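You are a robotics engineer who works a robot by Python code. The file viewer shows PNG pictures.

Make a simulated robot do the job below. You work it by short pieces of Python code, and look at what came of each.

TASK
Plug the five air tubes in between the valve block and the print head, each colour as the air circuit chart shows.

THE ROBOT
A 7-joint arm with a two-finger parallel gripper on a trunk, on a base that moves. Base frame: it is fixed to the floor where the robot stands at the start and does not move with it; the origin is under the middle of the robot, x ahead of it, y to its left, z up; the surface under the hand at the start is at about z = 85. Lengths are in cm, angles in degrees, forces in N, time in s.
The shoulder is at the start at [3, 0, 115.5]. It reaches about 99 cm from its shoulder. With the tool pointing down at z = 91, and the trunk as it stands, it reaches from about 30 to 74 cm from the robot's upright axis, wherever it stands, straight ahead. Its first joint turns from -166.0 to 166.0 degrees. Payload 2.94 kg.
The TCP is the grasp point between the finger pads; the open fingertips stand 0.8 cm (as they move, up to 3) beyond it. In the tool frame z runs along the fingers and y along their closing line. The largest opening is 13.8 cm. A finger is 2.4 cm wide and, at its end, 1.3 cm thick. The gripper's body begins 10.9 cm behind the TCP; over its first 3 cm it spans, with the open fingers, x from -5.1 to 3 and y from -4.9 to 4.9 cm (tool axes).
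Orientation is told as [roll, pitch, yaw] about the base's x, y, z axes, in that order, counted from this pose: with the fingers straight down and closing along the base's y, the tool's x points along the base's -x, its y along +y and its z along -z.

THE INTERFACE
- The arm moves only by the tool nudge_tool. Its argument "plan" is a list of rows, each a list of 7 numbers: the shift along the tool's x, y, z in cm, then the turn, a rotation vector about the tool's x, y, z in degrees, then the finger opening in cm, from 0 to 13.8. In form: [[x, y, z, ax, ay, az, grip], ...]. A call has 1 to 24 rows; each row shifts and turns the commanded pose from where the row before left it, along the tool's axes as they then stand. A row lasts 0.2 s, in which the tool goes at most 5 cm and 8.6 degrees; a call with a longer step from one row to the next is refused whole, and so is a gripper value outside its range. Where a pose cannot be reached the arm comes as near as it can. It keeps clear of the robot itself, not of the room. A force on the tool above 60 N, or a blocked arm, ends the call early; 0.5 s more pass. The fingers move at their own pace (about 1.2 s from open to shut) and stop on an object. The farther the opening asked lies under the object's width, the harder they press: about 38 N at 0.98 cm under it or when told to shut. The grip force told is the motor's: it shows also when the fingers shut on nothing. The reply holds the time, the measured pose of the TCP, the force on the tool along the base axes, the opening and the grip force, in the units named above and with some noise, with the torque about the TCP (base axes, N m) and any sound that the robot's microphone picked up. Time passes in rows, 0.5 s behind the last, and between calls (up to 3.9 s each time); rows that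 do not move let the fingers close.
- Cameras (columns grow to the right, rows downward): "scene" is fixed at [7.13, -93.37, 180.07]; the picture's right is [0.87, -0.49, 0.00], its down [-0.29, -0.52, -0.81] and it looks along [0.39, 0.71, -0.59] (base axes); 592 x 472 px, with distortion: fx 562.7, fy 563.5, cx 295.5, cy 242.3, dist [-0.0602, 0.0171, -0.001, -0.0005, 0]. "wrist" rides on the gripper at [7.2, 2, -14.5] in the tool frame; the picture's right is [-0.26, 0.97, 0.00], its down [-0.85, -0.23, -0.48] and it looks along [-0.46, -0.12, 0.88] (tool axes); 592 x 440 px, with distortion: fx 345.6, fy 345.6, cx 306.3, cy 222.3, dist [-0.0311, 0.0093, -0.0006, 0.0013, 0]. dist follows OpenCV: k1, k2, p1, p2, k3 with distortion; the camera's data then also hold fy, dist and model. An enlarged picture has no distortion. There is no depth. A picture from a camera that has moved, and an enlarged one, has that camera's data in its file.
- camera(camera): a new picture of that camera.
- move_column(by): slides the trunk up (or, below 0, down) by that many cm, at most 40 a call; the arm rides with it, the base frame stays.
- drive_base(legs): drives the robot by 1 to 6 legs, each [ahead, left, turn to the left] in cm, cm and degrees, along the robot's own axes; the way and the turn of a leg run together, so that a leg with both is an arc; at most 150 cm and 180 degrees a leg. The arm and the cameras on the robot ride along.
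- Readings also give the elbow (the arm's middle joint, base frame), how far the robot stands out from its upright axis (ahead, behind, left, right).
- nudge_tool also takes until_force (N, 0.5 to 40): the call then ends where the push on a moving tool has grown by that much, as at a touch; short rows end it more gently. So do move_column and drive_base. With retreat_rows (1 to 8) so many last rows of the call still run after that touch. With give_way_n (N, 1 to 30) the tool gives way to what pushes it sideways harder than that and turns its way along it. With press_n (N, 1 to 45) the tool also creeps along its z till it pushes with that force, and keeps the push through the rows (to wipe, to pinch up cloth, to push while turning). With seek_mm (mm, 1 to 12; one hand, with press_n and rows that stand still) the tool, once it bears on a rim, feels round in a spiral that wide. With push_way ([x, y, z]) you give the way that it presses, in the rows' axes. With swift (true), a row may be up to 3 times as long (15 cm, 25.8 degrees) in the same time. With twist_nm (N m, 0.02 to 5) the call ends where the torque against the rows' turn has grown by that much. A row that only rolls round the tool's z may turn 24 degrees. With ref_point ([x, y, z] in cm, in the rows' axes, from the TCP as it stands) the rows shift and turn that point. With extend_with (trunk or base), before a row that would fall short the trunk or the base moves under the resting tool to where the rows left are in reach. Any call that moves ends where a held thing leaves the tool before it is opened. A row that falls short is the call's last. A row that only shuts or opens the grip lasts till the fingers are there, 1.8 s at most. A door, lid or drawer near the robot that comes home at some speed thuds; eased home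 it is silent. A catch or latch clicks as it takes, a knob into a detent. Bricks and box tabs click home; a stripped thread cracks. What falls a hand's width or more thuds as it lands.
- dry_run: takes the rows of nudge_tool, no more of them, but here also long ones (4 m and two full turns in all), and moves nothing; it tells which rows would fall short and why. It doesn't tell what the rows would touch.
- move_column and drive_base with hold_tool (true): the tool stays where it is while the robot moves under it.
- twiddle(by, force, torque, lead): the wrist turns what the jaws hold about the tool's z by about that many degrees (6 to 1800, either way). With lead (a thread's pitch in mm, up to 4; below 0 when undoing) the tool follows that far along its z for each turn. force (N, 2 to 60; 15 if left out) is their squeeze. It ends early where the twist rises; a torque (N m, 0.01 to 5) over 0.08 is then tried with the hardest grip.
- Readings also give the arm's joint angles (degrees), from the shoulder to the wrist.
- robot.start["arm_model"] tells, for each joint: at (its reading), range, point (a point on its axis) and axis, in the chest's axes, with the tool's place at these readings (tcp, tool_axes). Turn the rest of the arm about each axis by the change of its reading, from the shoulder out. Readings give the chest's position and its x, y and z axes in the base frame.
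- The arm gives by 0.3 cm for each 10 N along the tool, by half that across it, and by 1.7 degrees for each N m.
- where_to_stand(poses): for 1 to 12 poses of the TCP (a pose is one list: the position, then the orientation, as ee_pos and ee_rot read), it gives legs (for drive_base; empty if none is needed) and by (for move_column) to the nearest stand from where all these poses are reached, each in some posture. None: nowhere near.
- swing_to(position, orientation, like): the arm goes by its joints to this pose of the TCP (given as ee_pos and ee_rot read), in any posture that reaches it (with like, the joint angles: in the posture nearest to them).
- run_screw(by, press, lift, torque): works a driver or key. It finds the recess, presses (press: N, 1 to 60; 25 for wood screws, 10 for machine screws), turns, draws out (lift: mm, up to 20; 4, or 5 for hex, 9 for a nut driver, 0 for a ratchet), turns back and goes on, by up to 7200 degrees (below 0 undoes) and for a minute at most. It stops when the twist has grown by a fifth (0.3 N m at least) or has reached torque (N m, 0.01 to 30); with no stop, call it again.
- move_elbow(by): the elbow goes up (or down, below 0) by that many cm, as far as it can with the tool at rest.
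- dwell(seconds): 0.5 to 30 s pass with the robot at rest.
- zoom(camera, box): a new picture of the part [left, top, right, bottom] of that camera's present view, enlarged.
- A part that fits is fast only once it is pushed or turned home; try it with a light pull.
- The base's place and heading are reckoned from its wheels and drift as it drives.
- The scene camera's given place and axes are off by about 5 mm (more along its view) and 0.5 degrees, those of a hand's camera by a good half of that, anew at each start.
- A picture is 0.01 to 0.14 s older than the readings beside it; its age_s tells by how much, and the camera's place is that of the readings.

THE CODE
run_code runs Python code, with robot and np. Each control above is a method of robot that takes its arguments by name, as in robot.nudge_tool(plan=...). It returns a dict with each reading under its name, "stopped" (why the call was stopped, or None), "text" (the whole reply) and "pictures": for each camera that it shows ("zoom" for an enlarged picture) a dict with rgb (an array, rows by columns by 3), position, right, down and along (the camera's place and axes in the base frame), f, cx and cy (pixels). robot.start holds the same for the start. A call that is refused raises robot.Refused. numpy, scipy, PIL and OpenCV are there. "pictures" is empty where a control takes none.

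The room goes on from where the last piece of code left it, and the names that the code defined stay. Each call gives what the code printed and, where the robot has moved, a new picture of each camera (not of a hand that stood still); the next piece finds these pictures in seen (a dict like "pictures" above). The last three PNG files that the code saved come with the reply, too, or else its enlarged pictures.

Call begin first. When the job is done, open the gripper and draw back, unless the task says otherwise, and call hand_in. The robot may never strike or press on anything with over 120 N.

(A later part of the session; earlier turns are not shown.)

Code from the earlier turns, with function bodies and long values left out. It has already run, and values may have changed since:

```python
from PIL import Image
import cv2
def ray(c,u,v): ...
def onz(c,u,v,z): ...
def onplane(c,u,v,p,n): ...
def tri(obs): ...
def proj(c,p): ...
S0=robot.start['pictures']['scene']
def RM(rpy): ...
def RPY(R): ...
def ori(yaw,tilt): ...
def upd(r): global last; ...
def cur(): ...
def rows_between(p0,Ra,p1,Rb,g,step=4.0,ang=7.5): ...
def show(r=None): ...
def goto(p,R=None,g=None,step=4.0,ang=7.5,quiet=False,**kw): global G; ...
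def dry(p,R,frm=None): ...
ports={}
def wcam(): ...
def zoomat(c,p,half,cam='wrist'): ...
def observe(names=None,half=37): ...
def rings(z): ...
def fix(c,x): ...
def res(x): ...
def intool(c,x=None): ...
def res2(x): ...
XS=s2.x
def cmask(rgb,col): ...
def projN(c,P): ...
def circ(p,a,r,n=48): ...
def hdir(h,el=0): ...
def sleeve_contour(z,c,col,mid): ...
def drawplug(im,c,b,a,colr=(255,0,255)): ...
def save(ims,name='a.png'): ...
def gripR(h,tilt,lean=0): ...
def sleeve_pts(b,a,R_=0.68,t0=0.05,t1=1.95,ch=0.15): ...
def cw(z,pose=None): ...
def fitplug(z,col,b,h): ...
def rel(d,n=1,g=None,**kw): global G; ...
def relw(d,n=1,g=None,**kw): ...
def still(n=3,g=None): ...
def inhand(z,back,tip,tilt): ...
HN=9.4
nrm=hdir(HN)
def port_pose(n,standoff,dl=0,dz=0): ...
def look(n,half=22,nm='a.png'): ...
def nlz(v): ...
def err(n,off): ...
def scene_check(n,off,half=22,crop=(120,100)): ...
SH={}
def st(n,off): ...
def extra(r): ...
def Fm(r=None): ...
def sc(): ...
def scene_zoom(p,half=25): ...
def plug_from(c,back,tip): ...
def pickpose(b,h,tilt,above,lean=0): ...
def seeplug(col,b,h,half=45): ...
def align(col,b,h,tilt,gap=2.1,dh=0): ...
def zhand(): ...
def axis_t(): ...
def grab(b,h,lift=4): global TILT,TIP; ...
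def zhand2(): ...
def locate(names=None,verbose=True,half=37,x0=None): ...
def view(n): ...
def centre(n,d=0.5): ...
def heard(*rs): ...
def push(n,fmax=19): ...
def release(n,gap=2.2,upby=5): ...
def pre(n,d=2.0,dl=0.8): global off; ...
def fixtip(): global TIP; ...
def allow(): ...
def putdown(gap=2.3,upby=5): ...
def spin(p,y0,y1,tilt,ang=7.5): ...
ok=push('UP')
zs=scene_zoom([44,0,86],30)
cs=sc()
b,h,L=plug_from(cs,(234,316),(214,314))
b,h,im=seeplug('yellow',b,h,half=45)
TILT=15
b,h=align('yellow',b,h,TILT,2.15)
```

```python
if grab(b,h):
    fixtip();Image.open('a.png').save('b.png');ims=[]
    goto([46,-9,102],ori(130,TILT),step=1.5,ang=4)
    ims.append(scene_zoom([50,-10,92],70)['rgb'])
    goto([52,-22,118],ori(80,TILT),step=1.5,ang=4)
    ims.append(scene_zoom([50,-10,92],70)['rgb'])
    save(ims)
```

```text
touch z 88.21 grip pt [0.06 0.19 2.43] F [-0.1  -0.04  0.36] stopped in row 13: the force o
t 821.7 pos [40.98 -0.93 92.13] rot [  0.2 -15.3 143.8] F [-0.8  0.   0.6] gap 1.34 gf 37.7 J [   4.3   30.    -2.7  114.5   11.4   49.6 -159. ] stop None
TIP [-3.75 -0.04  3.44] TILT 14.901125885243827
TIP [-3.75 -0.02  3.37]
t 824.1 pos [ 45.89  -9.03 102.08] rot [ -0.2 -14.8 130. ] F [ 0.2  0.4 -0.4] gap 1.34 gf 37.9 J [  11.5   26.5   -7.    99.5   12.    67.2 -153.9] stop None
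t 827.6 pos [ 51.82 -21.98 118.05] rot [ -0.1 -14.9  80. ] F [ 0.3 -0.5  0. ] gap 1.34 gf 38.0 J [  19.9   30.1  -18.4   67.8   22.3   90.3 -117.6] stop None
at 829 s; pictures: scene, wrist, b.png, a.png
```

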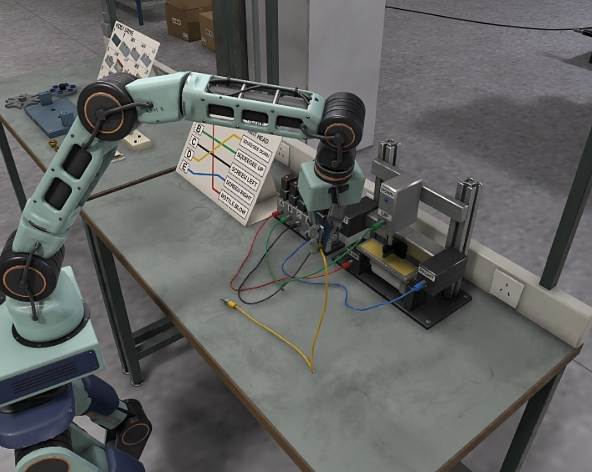

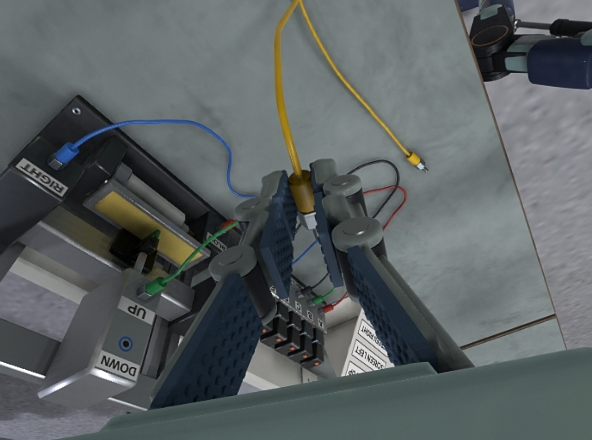

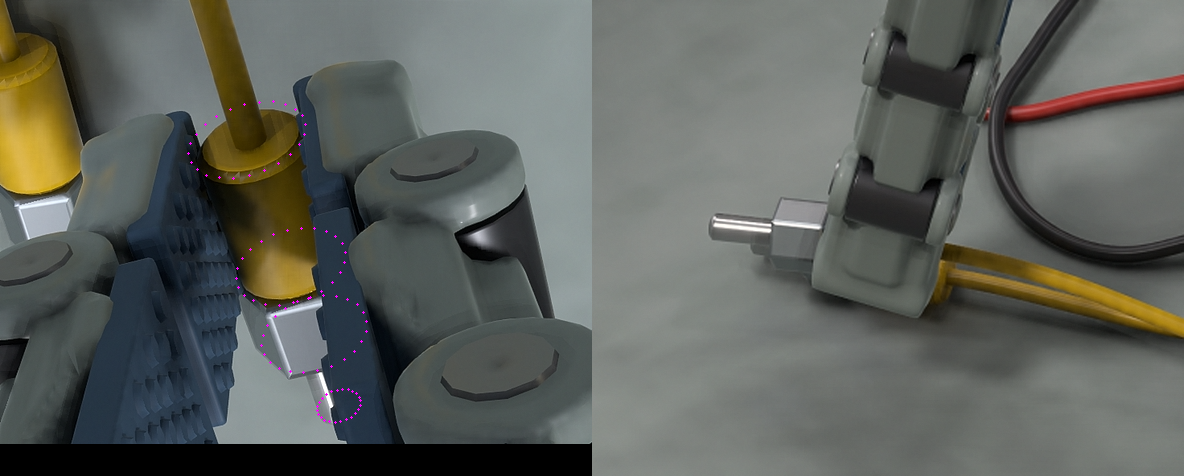

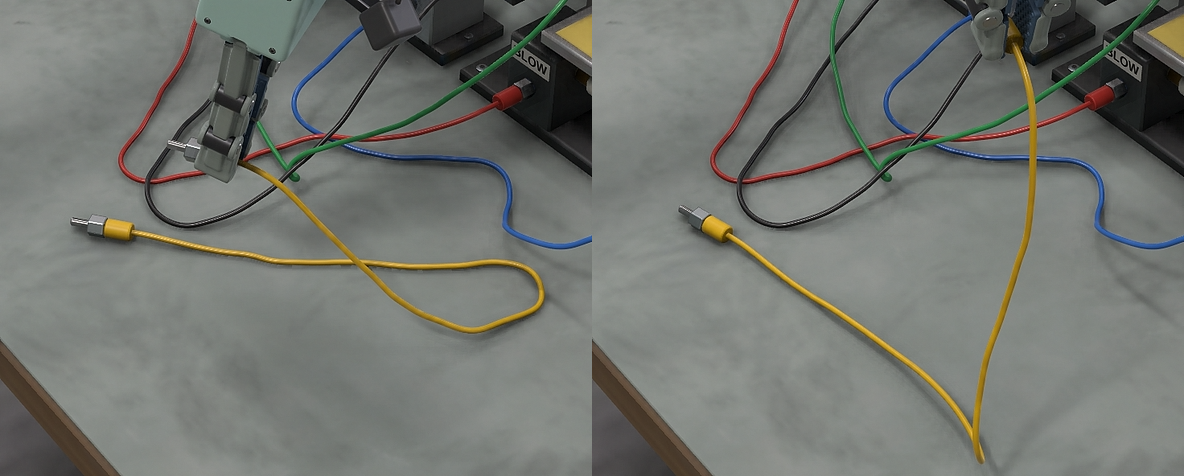

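```python
print(dry([48,-22,154],ori(0,42)))
goto([51,-25,134],ori(25,28),step=1.2,ang=4,until_force=3)
ims=[scene_zoom([48,-15,95],70)['rgb']]
goto([48,-22,154],ori(0,42),step=0.6,ang=3,until_force=3)
upd(robot.dwell(seconds=12))
ims.append(scene_zoom([48,-15,95],70)['rgb']);save(ims)
```

```text
every row is in reach
t 835.6 pos [ 51.12 -24.95 133.89] rot [ -0.1 -27.5  25.1] F [-0.1 -0.3  0.2] gap 1.34 gf 37.6 J [ 21.9  17.7 -25.5  63.9  33.5  89.7 -67.8] stop None
t 846.2 pos [ 47.8  -22.12 154.12] rot [  0.5 -42.5  -0.5] F [ 0.1 -0.5  0.6] gap 1.34 gf 37.2 J [ 19.5   8.8 -27.3  45.4  32.8  92.9 -33.2] stop None
at 859 s; pictures: scene, wrist, a.png
```

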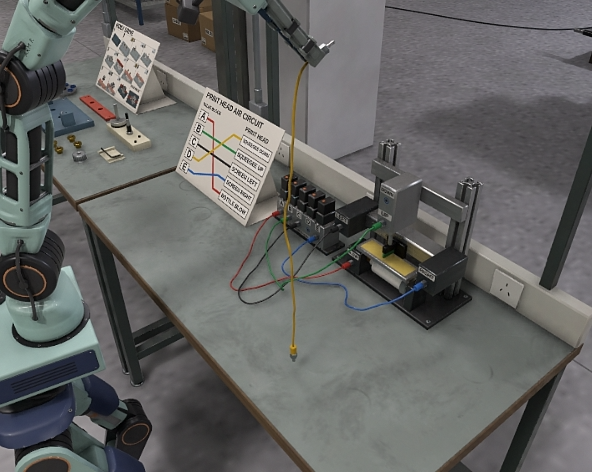

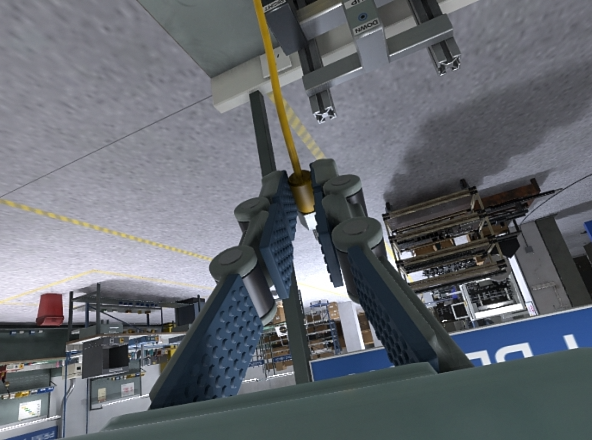

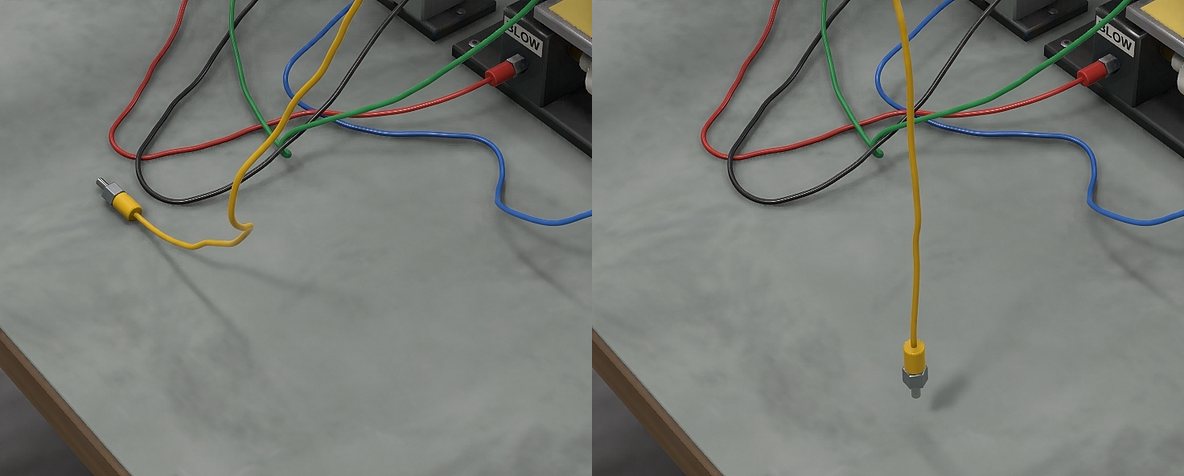

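```python
print(dry([54,-25,154],ori(-5,50)))
goto([54,-25,154],ori(-5,50),step=0.4,ang=1.5);upd(robot.dwell(seconds=5))
goto([54,-24,150],ori(-5,48),step=0.4,ang=2)
goto([55,-13,141],ori(0,40),step=0.8,ang=2)
ims=[scene_zoom([54,-8,95],75)['rgb']]
goto([57,5,124],ori(HN,22),step=1.2,ang=3)
goto(*port_pose('D',5,0,15),step=1.2,ang=3)
ims.append(scene_zoom([54,-8,95],75)['rgb']);save(ims)
```

```text
every row is in reach
t 862.6 pos [ 53.92 -24.99 154.08] rot [ -0.4 -49.8  -4.9] F [-0.7  0.5 -0.4] gap 1.34 gf 37.8 J [ 18.4  11.6 -26.9  47.4  33.5  79.6 -31. ] stop None
t 870.4 pos [ 53.92 -23.92 150.09] rot [ -0.2 -48.4  -4.5] F [ 0.9 -0.1 -0.7] gap 1.34 gf 37.7 J [ 14.4   6.6 -25.6  60.3  29.   72.6 -32.5] stop None
t 874.9 pos [ 54.88 -12.8  141.01] rot [  0.4 -40.   -0.4] F [-0.7  0.3  0. ] gap 1.34 gf 38.1 J [  3.4  -0.3 -17.1  78.7  14.5  64.2 -22.1] stop None
t 879.5 pos [ 57.13   4.92 123.83] rot [ -0.3 -21.7   9.4] F [-0.7  0.1 -0.2] gap 1.34 gf 37.9 J [-14.    9.1 -11.3  88.6   4.4  60.8  -7.7] stop None
t 883.6 pos [ 62.04  14.81 106.78] rot [  0.3 -15.2   9.4] F [ 0.4 -0.4 -0.6] gap 1.34 gf 37.7 J [-20.   29.8  -7.8  85.6   3.9  49.7   2.3] stop None
at 884 s; pictures: scene, wrist, a.png
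```

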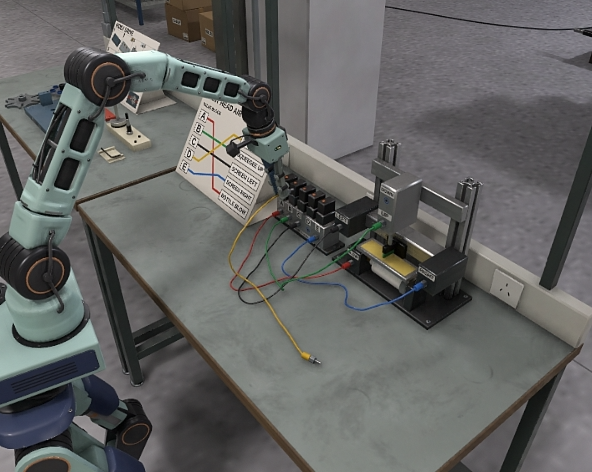

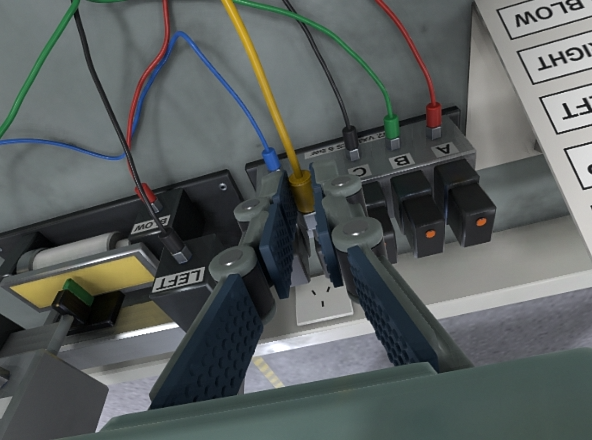

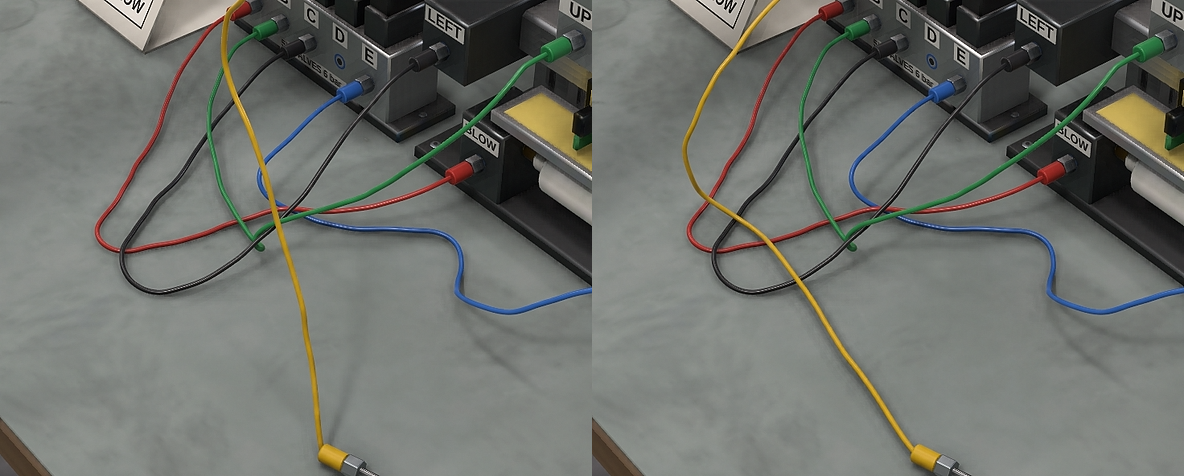

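```python
TIP=np.array([-3.8,-0.02,3.38])
pre('D',1.6,0.0)
```

```text
t 891.5 pos [65.68 15.43 91.88] rot [ -0.2 -14.7   9.4] F [-0.1  0.7  0. ] gap 1.34 gf 37.7 J [-18.3  46.5  -6.   82.9   4.9  36.2   1.7] stop None
rings [] offset n,lat,z [0. 0. 0.] res []
e [-1.61  0.03 -0.02]
at 892 s; pictures: scene, wrist, a.png
```

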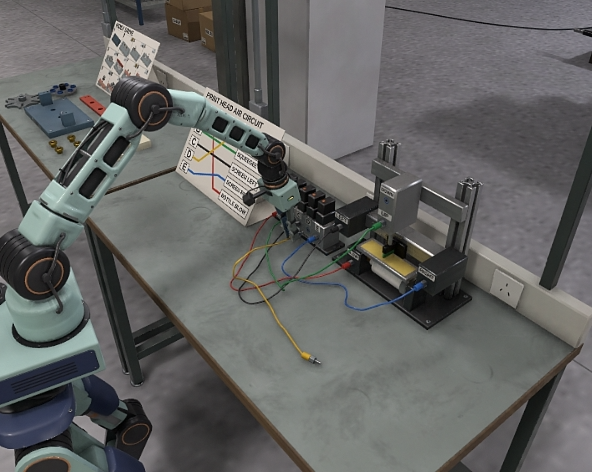

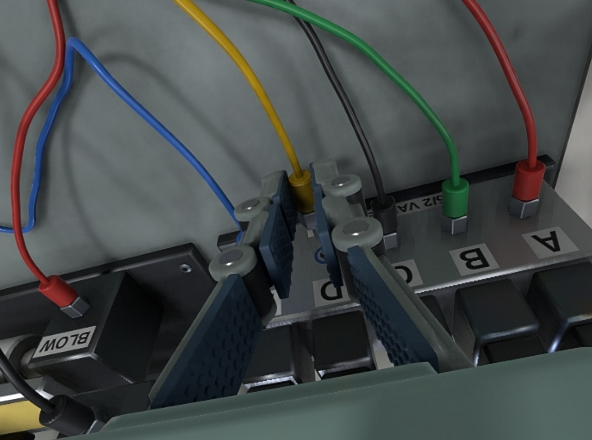

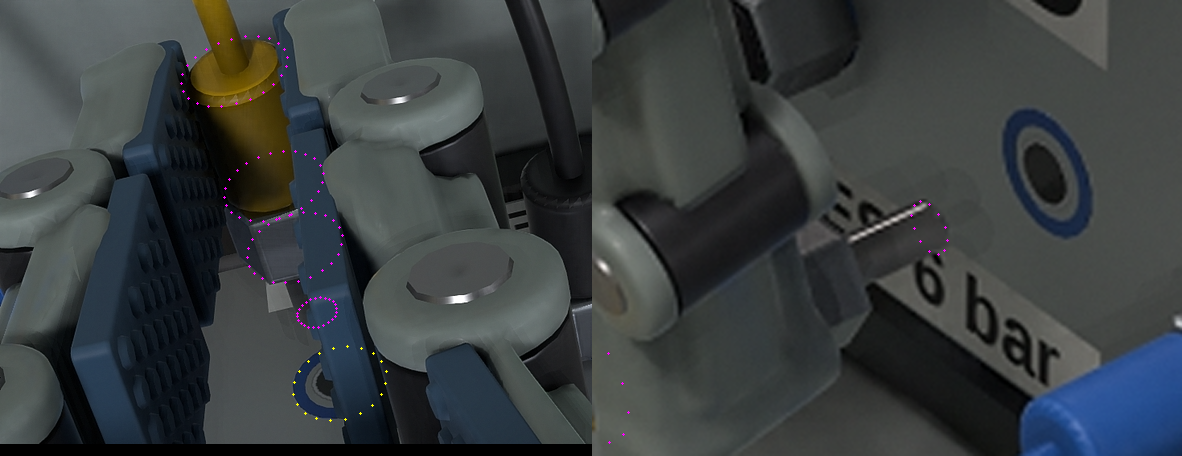

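```python
centre('D');ok=push('D')
if ok: release('D',gap=2.0)
else: view('D')
```

```text
centred [-0.53 -0.05  0.03] [-0.03 -0.22 -0.19]
[-0.41 -0.07  0.14] [0.19 0.25 0.07] 
[-0.12 -0.14 -0.02] [ 0.08 -0.13  0.03] 
[ 0.11 -0.15  0.01] [-0.   -0.03 -0.11] 
[0.31 0.03 0.02] [-1.44  0.81 -0.37] 
[ 0.24 -0.17  0.03] [-2.9   0.77 -0.28] 
[ 0.66 -0.06  0.04] [-2.99  1.03 -0.1 ] 
[ 0.79 -0.06  0.04] [-3.99  1.16  0.47] 
[ 0.98  0.06 -0.07] [-8.22 -0.37  1.11] 
[ 1.    0.08 -0.07] [-11.54   0.44   1.76] 
[ 1.39 -0.07 -0.08] [-9.01  0.24 -0.12] ['heard: snap']
[ 1.39 -0.09 -0.07] [-14.48  -0.03   0.83] 
[ 1.41 -0.08 -0.09] [-18.99  -0.51   2.  ] 
[ 1.6  -0.06  0.02] [-25.3   -0.29   2.12] 
snap True
pull [ 4.81 -1.53 -2.48] depth 1.59 -> 1.38
t 919.5 pos [67.44 15.66 96.88] rot [ -0.2 -14.5   9.3] F [-0.1  0.5 -0.5] gap 2.02 gf 0.0 J [-18.2  45.1  -6.3  76.2   4.3  44.4   2.3] stop None
at 920 s; pictures: scene, wrist, a.png
```

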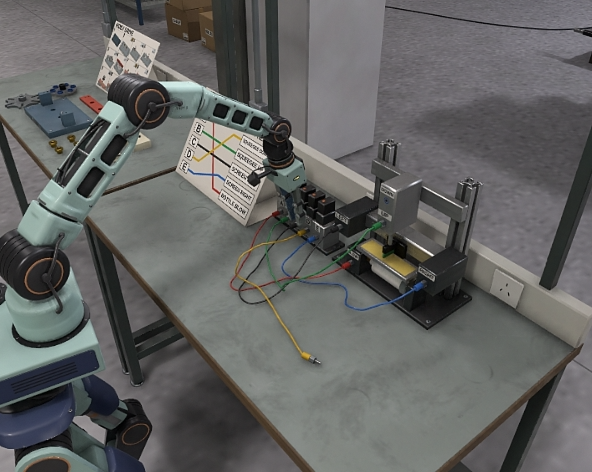

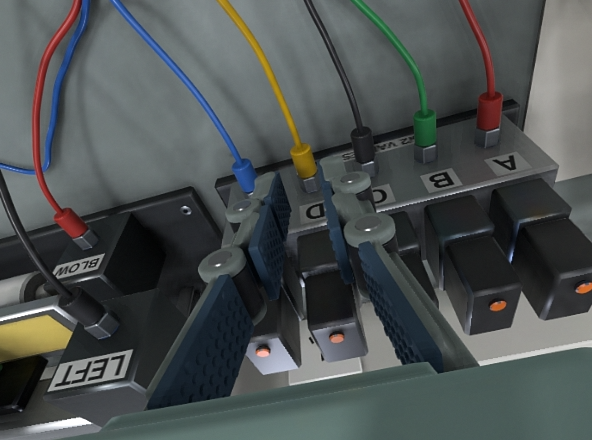

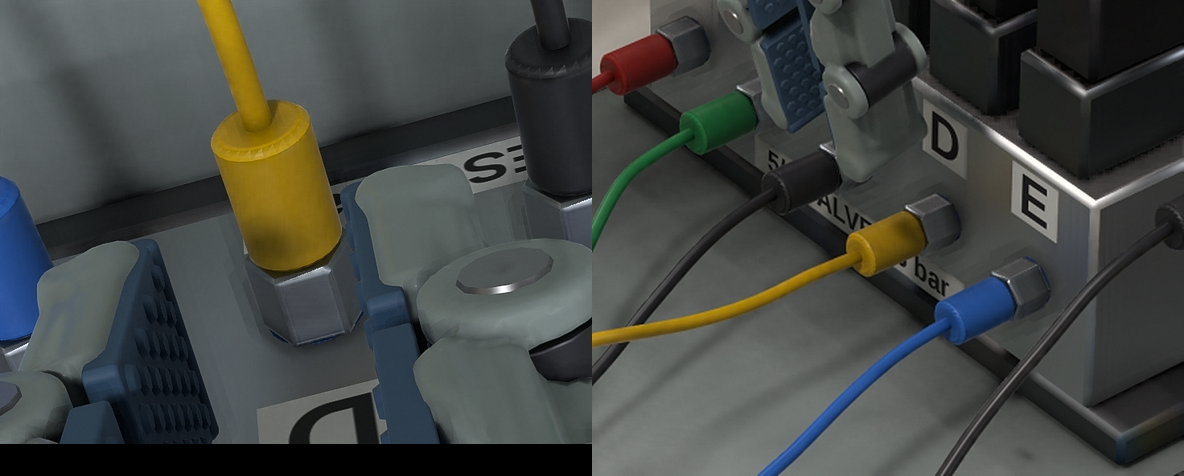

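```python
goto([60,13,113],ori(5,15),quiet=True)
cs=sc();b,h,L=plug_from(cs,(302,354),(321,364));print(b,h,L)
goto([48,-16,112],ori(h,17),quiet=True)
goto(*pickpose(b,h,17,12));still(3)
b,h,im=seeplug('yellow',b,h,half=45)
TILT=17
b,h=align('yellow',b,h,TILT,2.3)
print(dry(ports['DOWN']+2.4*nrm-ori(HN,17)@np.array([-3.8,0,3.55]),ori(HN,17)))
```

```text
[ 49.52 -19.45  85.85] -64.14330166887571 5.0122816411607145
t 924.7 pos [ 48.12 -16.4   99.48] rot [  0. -17. -64.] F [-0.3 -0.6 -0.2] gap 2.02 gf 0.1 J [-13.4  22.8 -30.7 115.3  -2.8  33.8  51.9] stop None
plug [ 49.67 -19.83  85.85] -62.6 [0.06 0.66 1.02] grip pt in tool [-0.27 -0.03 14.3 ] axis [-0.96  0.02  0.29]
plug [ 49.61 -19.92  85.85] -62.9 [0.06 0.65 1.02] grip pt in tool [-0.09  0.    7.31] axis [-0.96 -0.01  0.3 ]
t 929.4 pos [ 49.43 -19.34  89.8 ] rot [ -0.1 -16.7 -63.2] F [-0.2  0.9  0.1] gap 2.35 gf 0.0 J [ -3.2  35.9 -23.7 113.5   3.3  21.8  45.3] stop None
plug [ 49.71 -19.79  85.85] -63.3 [0.09 0.64 1.04] grip pt in tool [0.01 0.05 4.12] axis [-0.96 -0.    0.29]
every row is in reach
at 929 s; pictures: scene, wrist, a.png
```

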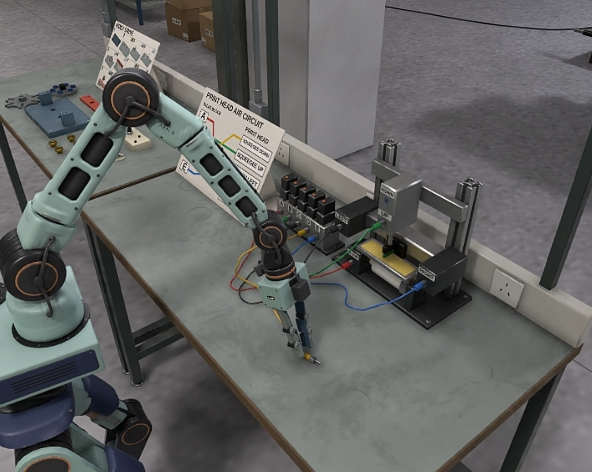

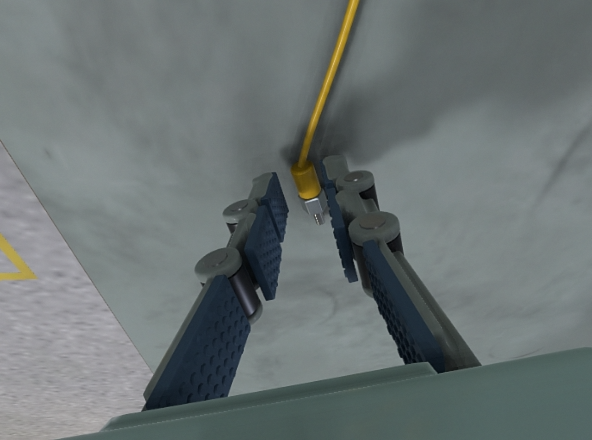

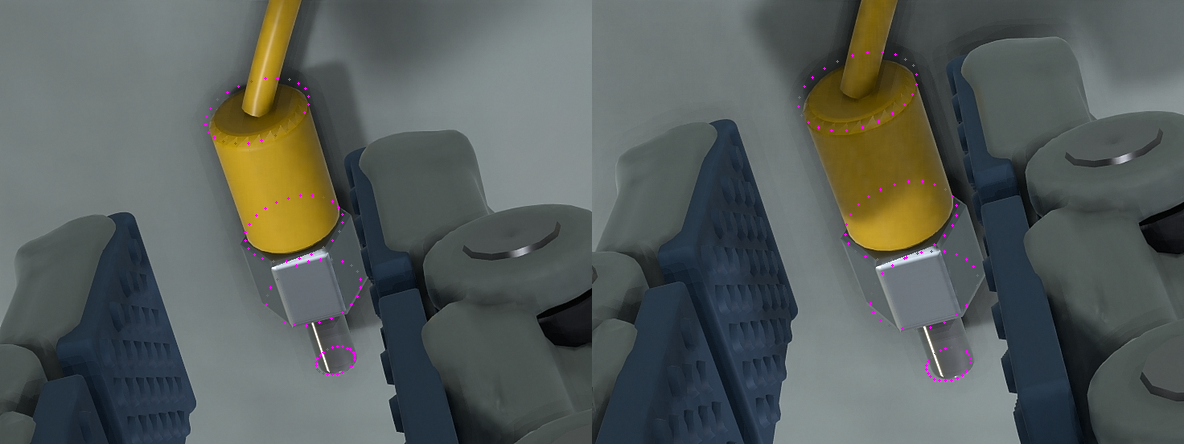

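```python
if grab(b,h):
    fixtip();Image.open('a.png').save('b.png')
    upd(robot.move_column(by=6));show()
    goto([50,-17,112],ori(-35,TILT),step=2,ang=5)
    goto(*port_pose('DOWN',10,0,4),step=2,ang=5)
    pre('DOWN',2.0,1.0)
```

```text
touch z 88.08 grip pt [0.04 0.11 2.32] F [ 0.14 -0.34  0.03] stopped in row 14: the force o
t 936.7 pos [ 49.62 -19.91  92.14] rot [ -0.1 -16.7 -63.2] F [-0.1  0.6 -0.7] gap 1.35 gf 37.9 J [ -3.3  33.7 -24.5 112.4   2.8  24.9  44.7] stop None
TIP [-3.74 -0.04  3.45] TILT 16.700185023989675
TIP [-3.74 -0.02  3.51]
t 938.0 pos [ 49.62 -19.89  98.22] rot [ -0.1 -16.7 -63.2] F [-0.4  0.4 -0.1] gap 1.35 gf 37.9 J [ -3.5  33.7 -24.9 112.5   3.2  24.9  44.3] stop None
t 940.6 pos [ 49.86 -16.96 111.91] rot [ -0.1 -16.7 -34.8] F [ 0.8  0.6 -0.1] gap 1.35 gf 37.6 J [  2.   14.4 -17.3 111.7  -0.8  38.5  17.1] stop None
t 942.8 pos [ 61.87 -12.49 118.92] rot [  0.  -16.6   9.5] F [ 0.   1.  -0.1] gap 1.35 gf 37.9 J [ 13.   25.6  -2.9  82.1   9.8  57.4 -29.2] stop None
t 948.1 pos [ 69.36 -10.35 115.05] rot [  0.1 -16.8   9.4] F [-0.4  1.5 -1.4] gap 1.35 gf 37.8 J [  9.6  38.7  -2.6  67.1   8.8  58.7 -24.4] stop None
rings ['DOWN'] offset n,lat,z [ 0.09 -0.16 -0.07] res [ 0.1  -0.04 -0.93]
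e [-2.21  1.09  0.18]
at 948 s; pictures: scene, wrist, b.png, a.png
```

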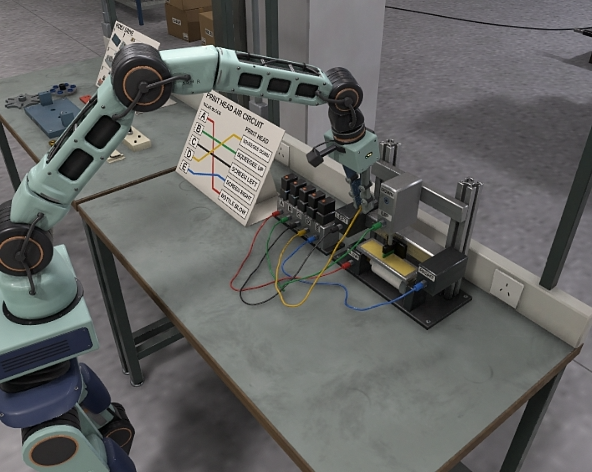

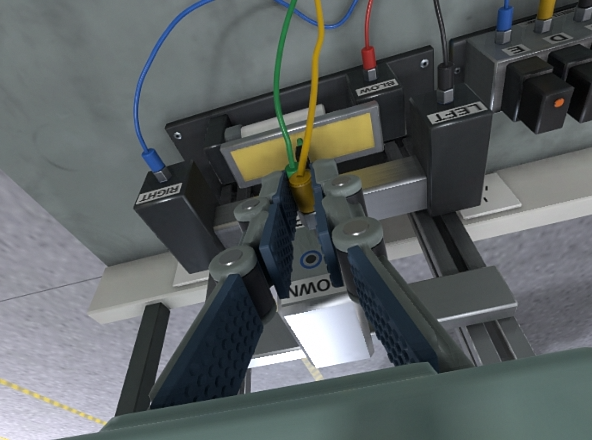

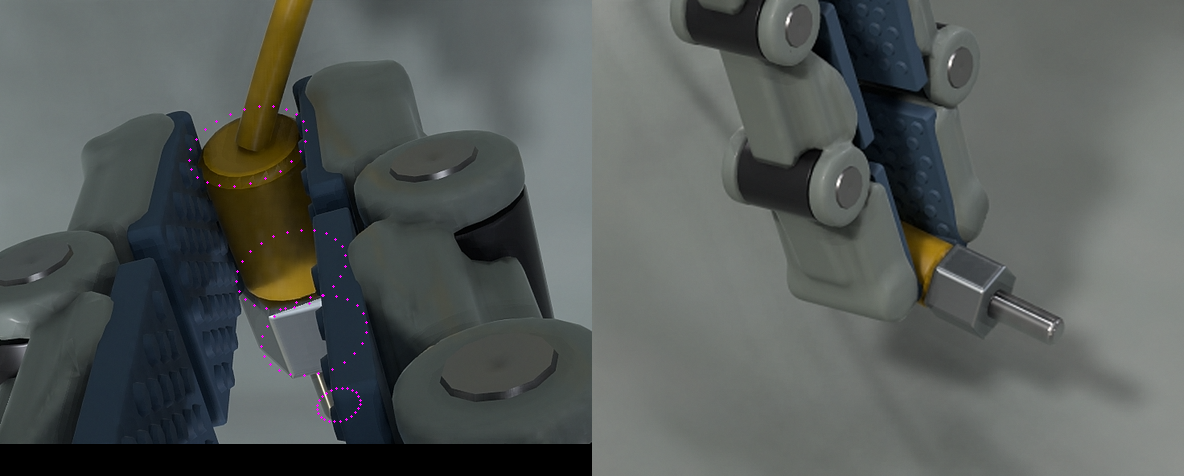

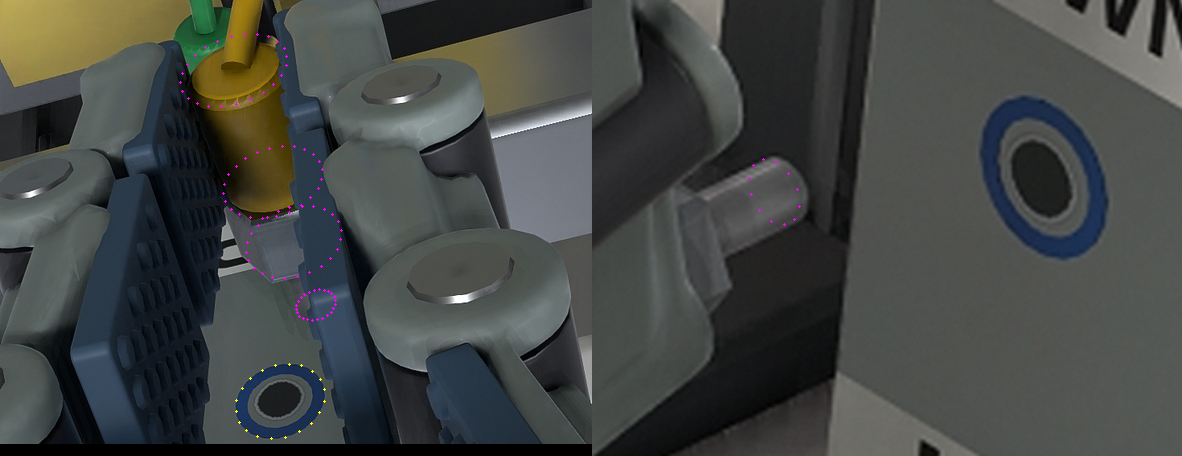

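```python
TIP[0]-=0.07
centre('DOWN');ok=push('DOWN')
if ok: release('DOWN')
else: view('DOWN')
```

```text
centred [-0.56 -0.05 -0.  ] [ 0.29 -0.07 -0.2 ]
[-0.56 -0.04  0.01] [ 0.06  0.07 -0.15] 
[-0.28 -0.15 -0.09] [ 0.11  0.13 -0.51] 
[-0.02 -0.01 -0.07] [-0.15  0.11 -0.07] 
[0.21 0.01 0.07] [-1.94  1.57  0.73] 
[ 0.27 -0.02  0.06] [-2.33  1.75  1.53] 
[ 0.45 -0.04 -0.03] [-3.45  1.55  1.05] 
[0.78 0.01 0.06] [-2.75  1.12  0.92] 
[0.7  0.01 0.1 ] [-6.01  1.    0.67] 
[0.98 0.09 0.03] [-9.13  1.38  0.77] 
[ 1.28 -0.    0.12] [-8.94  0.64  0.5 ] ['heard: snap']
[ 1.46  0.06 -0.01] [-12.21   1.15   0.76] 
[ 1.47  0.07 -0.02] [-18.55   2.02   1.41] 
[ 1.47  0.05 -0.03] [-22.94   2.15   0.66] 
snap True
pull [ 4.86 -3.24  0.02] depth 1.47 -> 1.58
t 979.6 pos [ 71.39 -10.86 119.7 ] rot [ -0.2 -17.    9.2] F [-0.2 -0.3  0. ] gap 2.23 gf 0.0 J [  9.9  41.8  -2.7  54.3   8.2  68.  -22.8] stop None
at 980 s; pictures: scene, wrist, a.png
```

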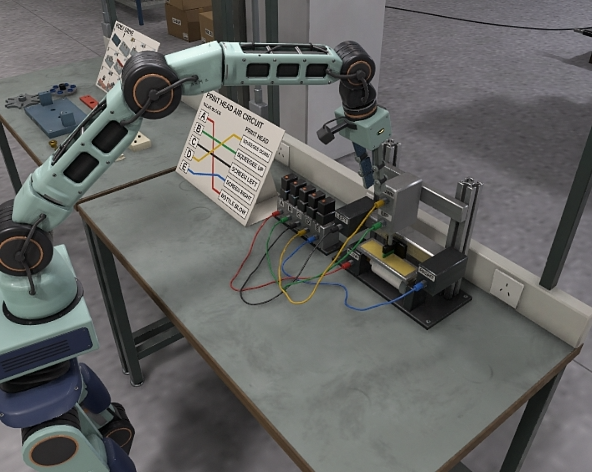

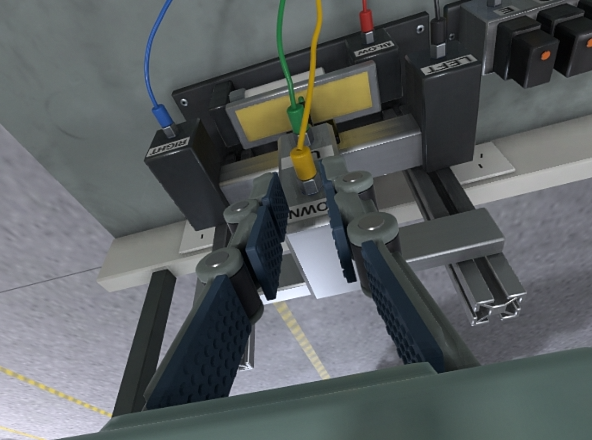

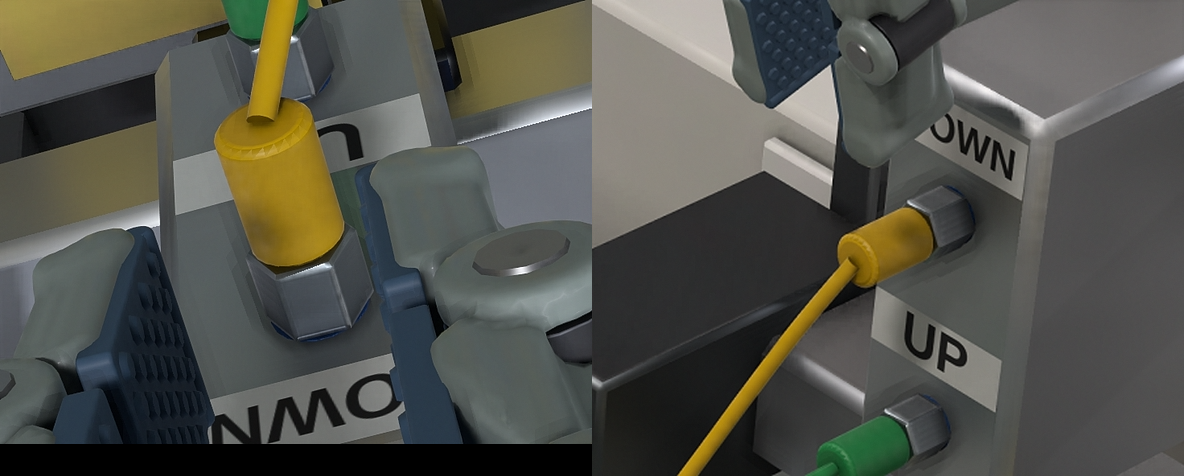

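```python
goto([56,-8,126],ori(HN,15),quiet=True)
goto([46,6,120],ori(HN,25),g=13.8);upd(robot.dwell(seconds=3))
tiles=[]
for n in ['A','B','C','D','E','BLOW','LEFT','UP','DOWN','RIGHT']:
    zs=zoomat(fix(S0,XS),ports[n]-1.5*nrm,22,'scene');cs=fix(zs,XS);sh=SH.get(n,np.zeros(2));cs['cx']+=sh[0];cs['cy']+=sh[1]
    u0=(proj(cs,ports[n])+[-150,-50]).astype(int);k=1.6
    im=cv2.resize(zs['rgb'][u0[1]:u0[1]+160,u0[0]:u0[0]+200],None,fx=k,fy=k,interpolation=cv2.INTER_CUBIC)
    im=np.clip(im*1.4,0,255).astype(np.uint8)
    c2=dict(cs);c2['f']*=k;c2['cx']=(cs['cx']-u0[0]+0.5)*k-0.5;c2['cy']=(cs['cy']-u0[1]+0.5)*k-0.5
    for tt,r in [(-3.2,0.66),(0,0.75)]:
        for q in projN(c2,circ(ports[n]+tt*nrm,nrm,r,14)): cv2.circle(im,(int(round(q[0])),int(round(q[1]))),1,(255,0,255),-1)
    cv2.putText(im,n,(5,20),0,0.7,(255,255,255),2);tiles.append(im)
Image.fromarray(np.vstack([np.hstack(tiles[:5]),np.hstack(tiles[5:])])).save('a.png')
z1=robot.zoom(camera='scene',box=[215,170,445,335])['pictures']['zoom'];z2=robot.zoom(camera='scene',box=[170,82,295,228])['pictures']['zoom']
save([z1['rgb'],z2['rgb']],'b.png')
```

```text
t 983.1 pos [ 45.94   5.87 120.19] rot [ -0.1 -24.6   9.3] F [-0.1 -0.1 -0.7] gap 13.78 gf 0.0 J [-23.1  -7.  -14.6 123.5  -2.1  38.7   0.3] stop None
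at 986 s; pictures: scene, wrist, a.png, b.png
```

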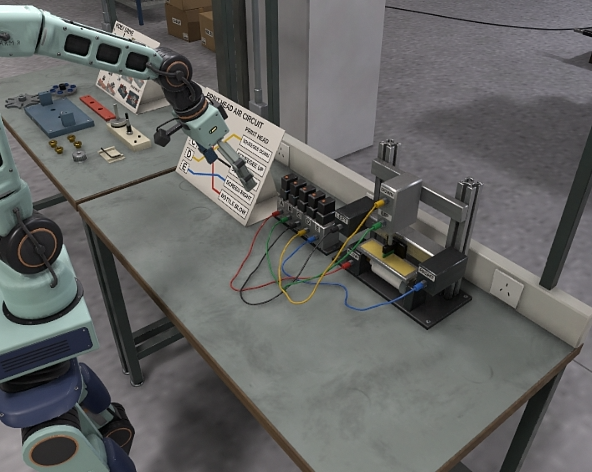

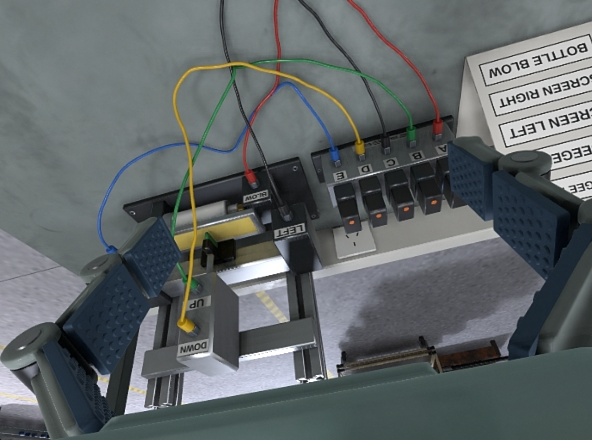

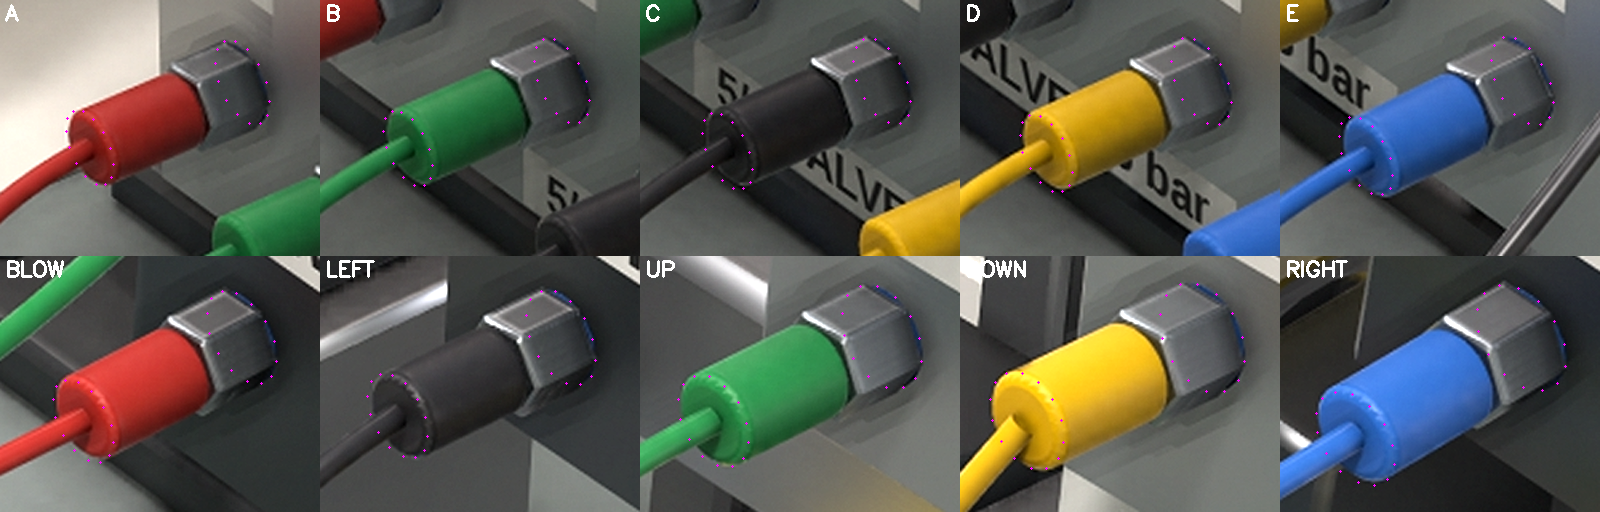

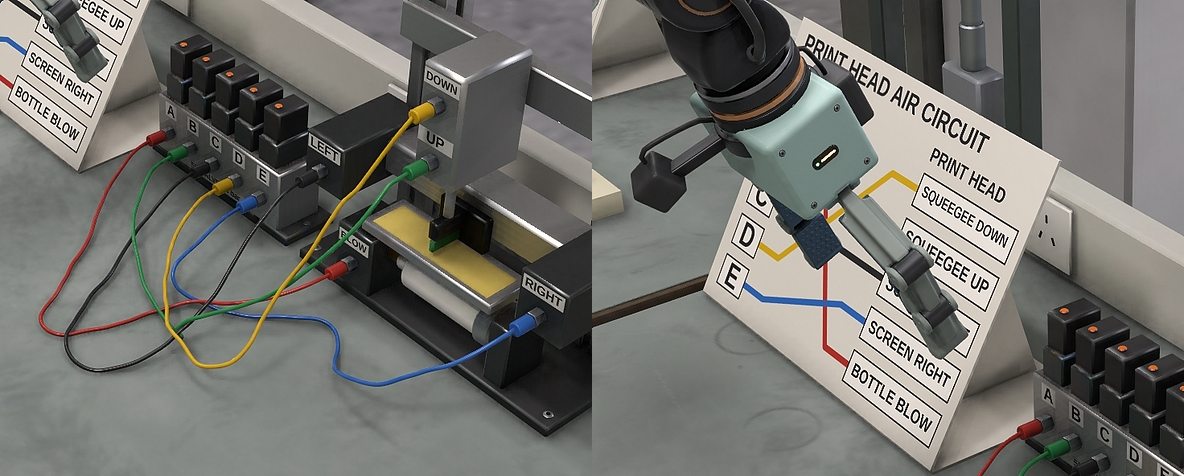

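```python
goto([34,14,131],ori(0,5),g=13.8);upd(robot.dwell(seconds=5))
z1=robot.zoom(camera='scene',box=[165,80,445,335])['pictures']['zoom']
z2=zoomat(cw(wcam()),[54,0,89],50)
save([z1['rgb'],z2['rgb']])
```

```text
t 987.6 pos [ 33.87  13.97 130.72] rot [-0.2 -5.3  0.1] F [-0.7  0.5 -0.8] gap 13.78 gf 0.1 J [-31.2 -11.   -3.9 105.8  -3.3  80.5  27.7] stop None
at 993 s; pictures: scene, wrist, a.png
```

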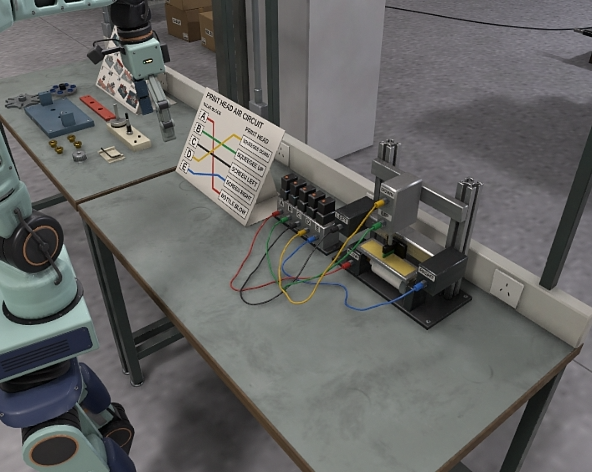

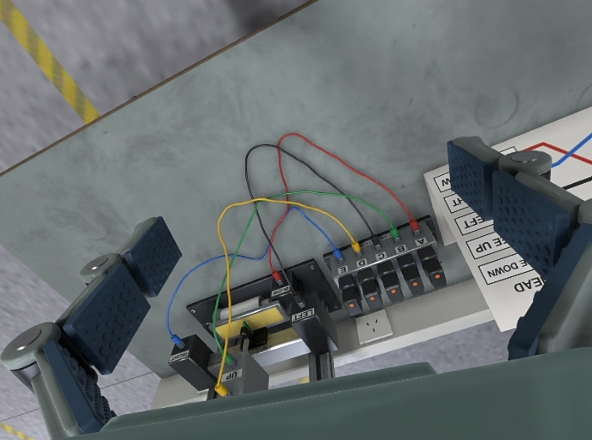

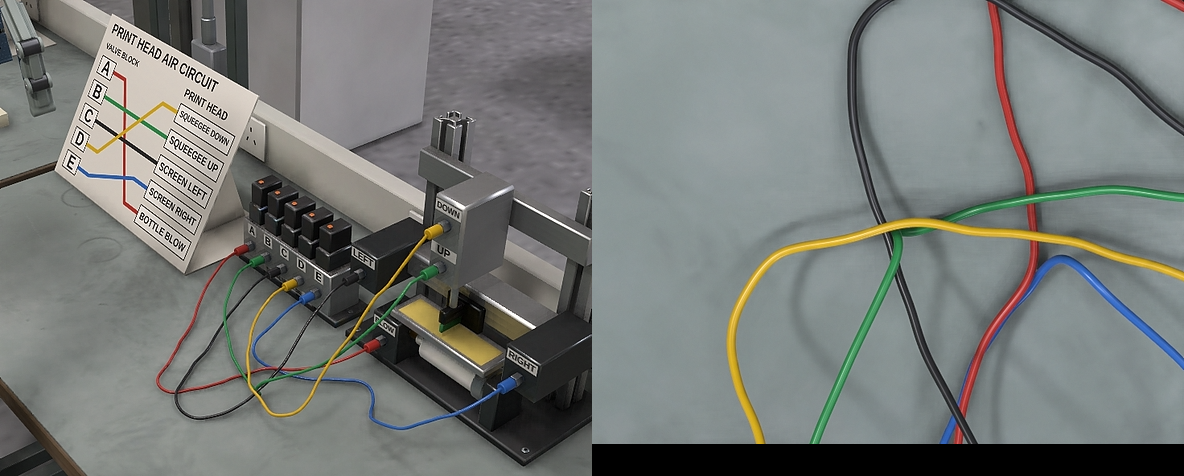

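Request:
hand_in()

```text
Handed in.
```

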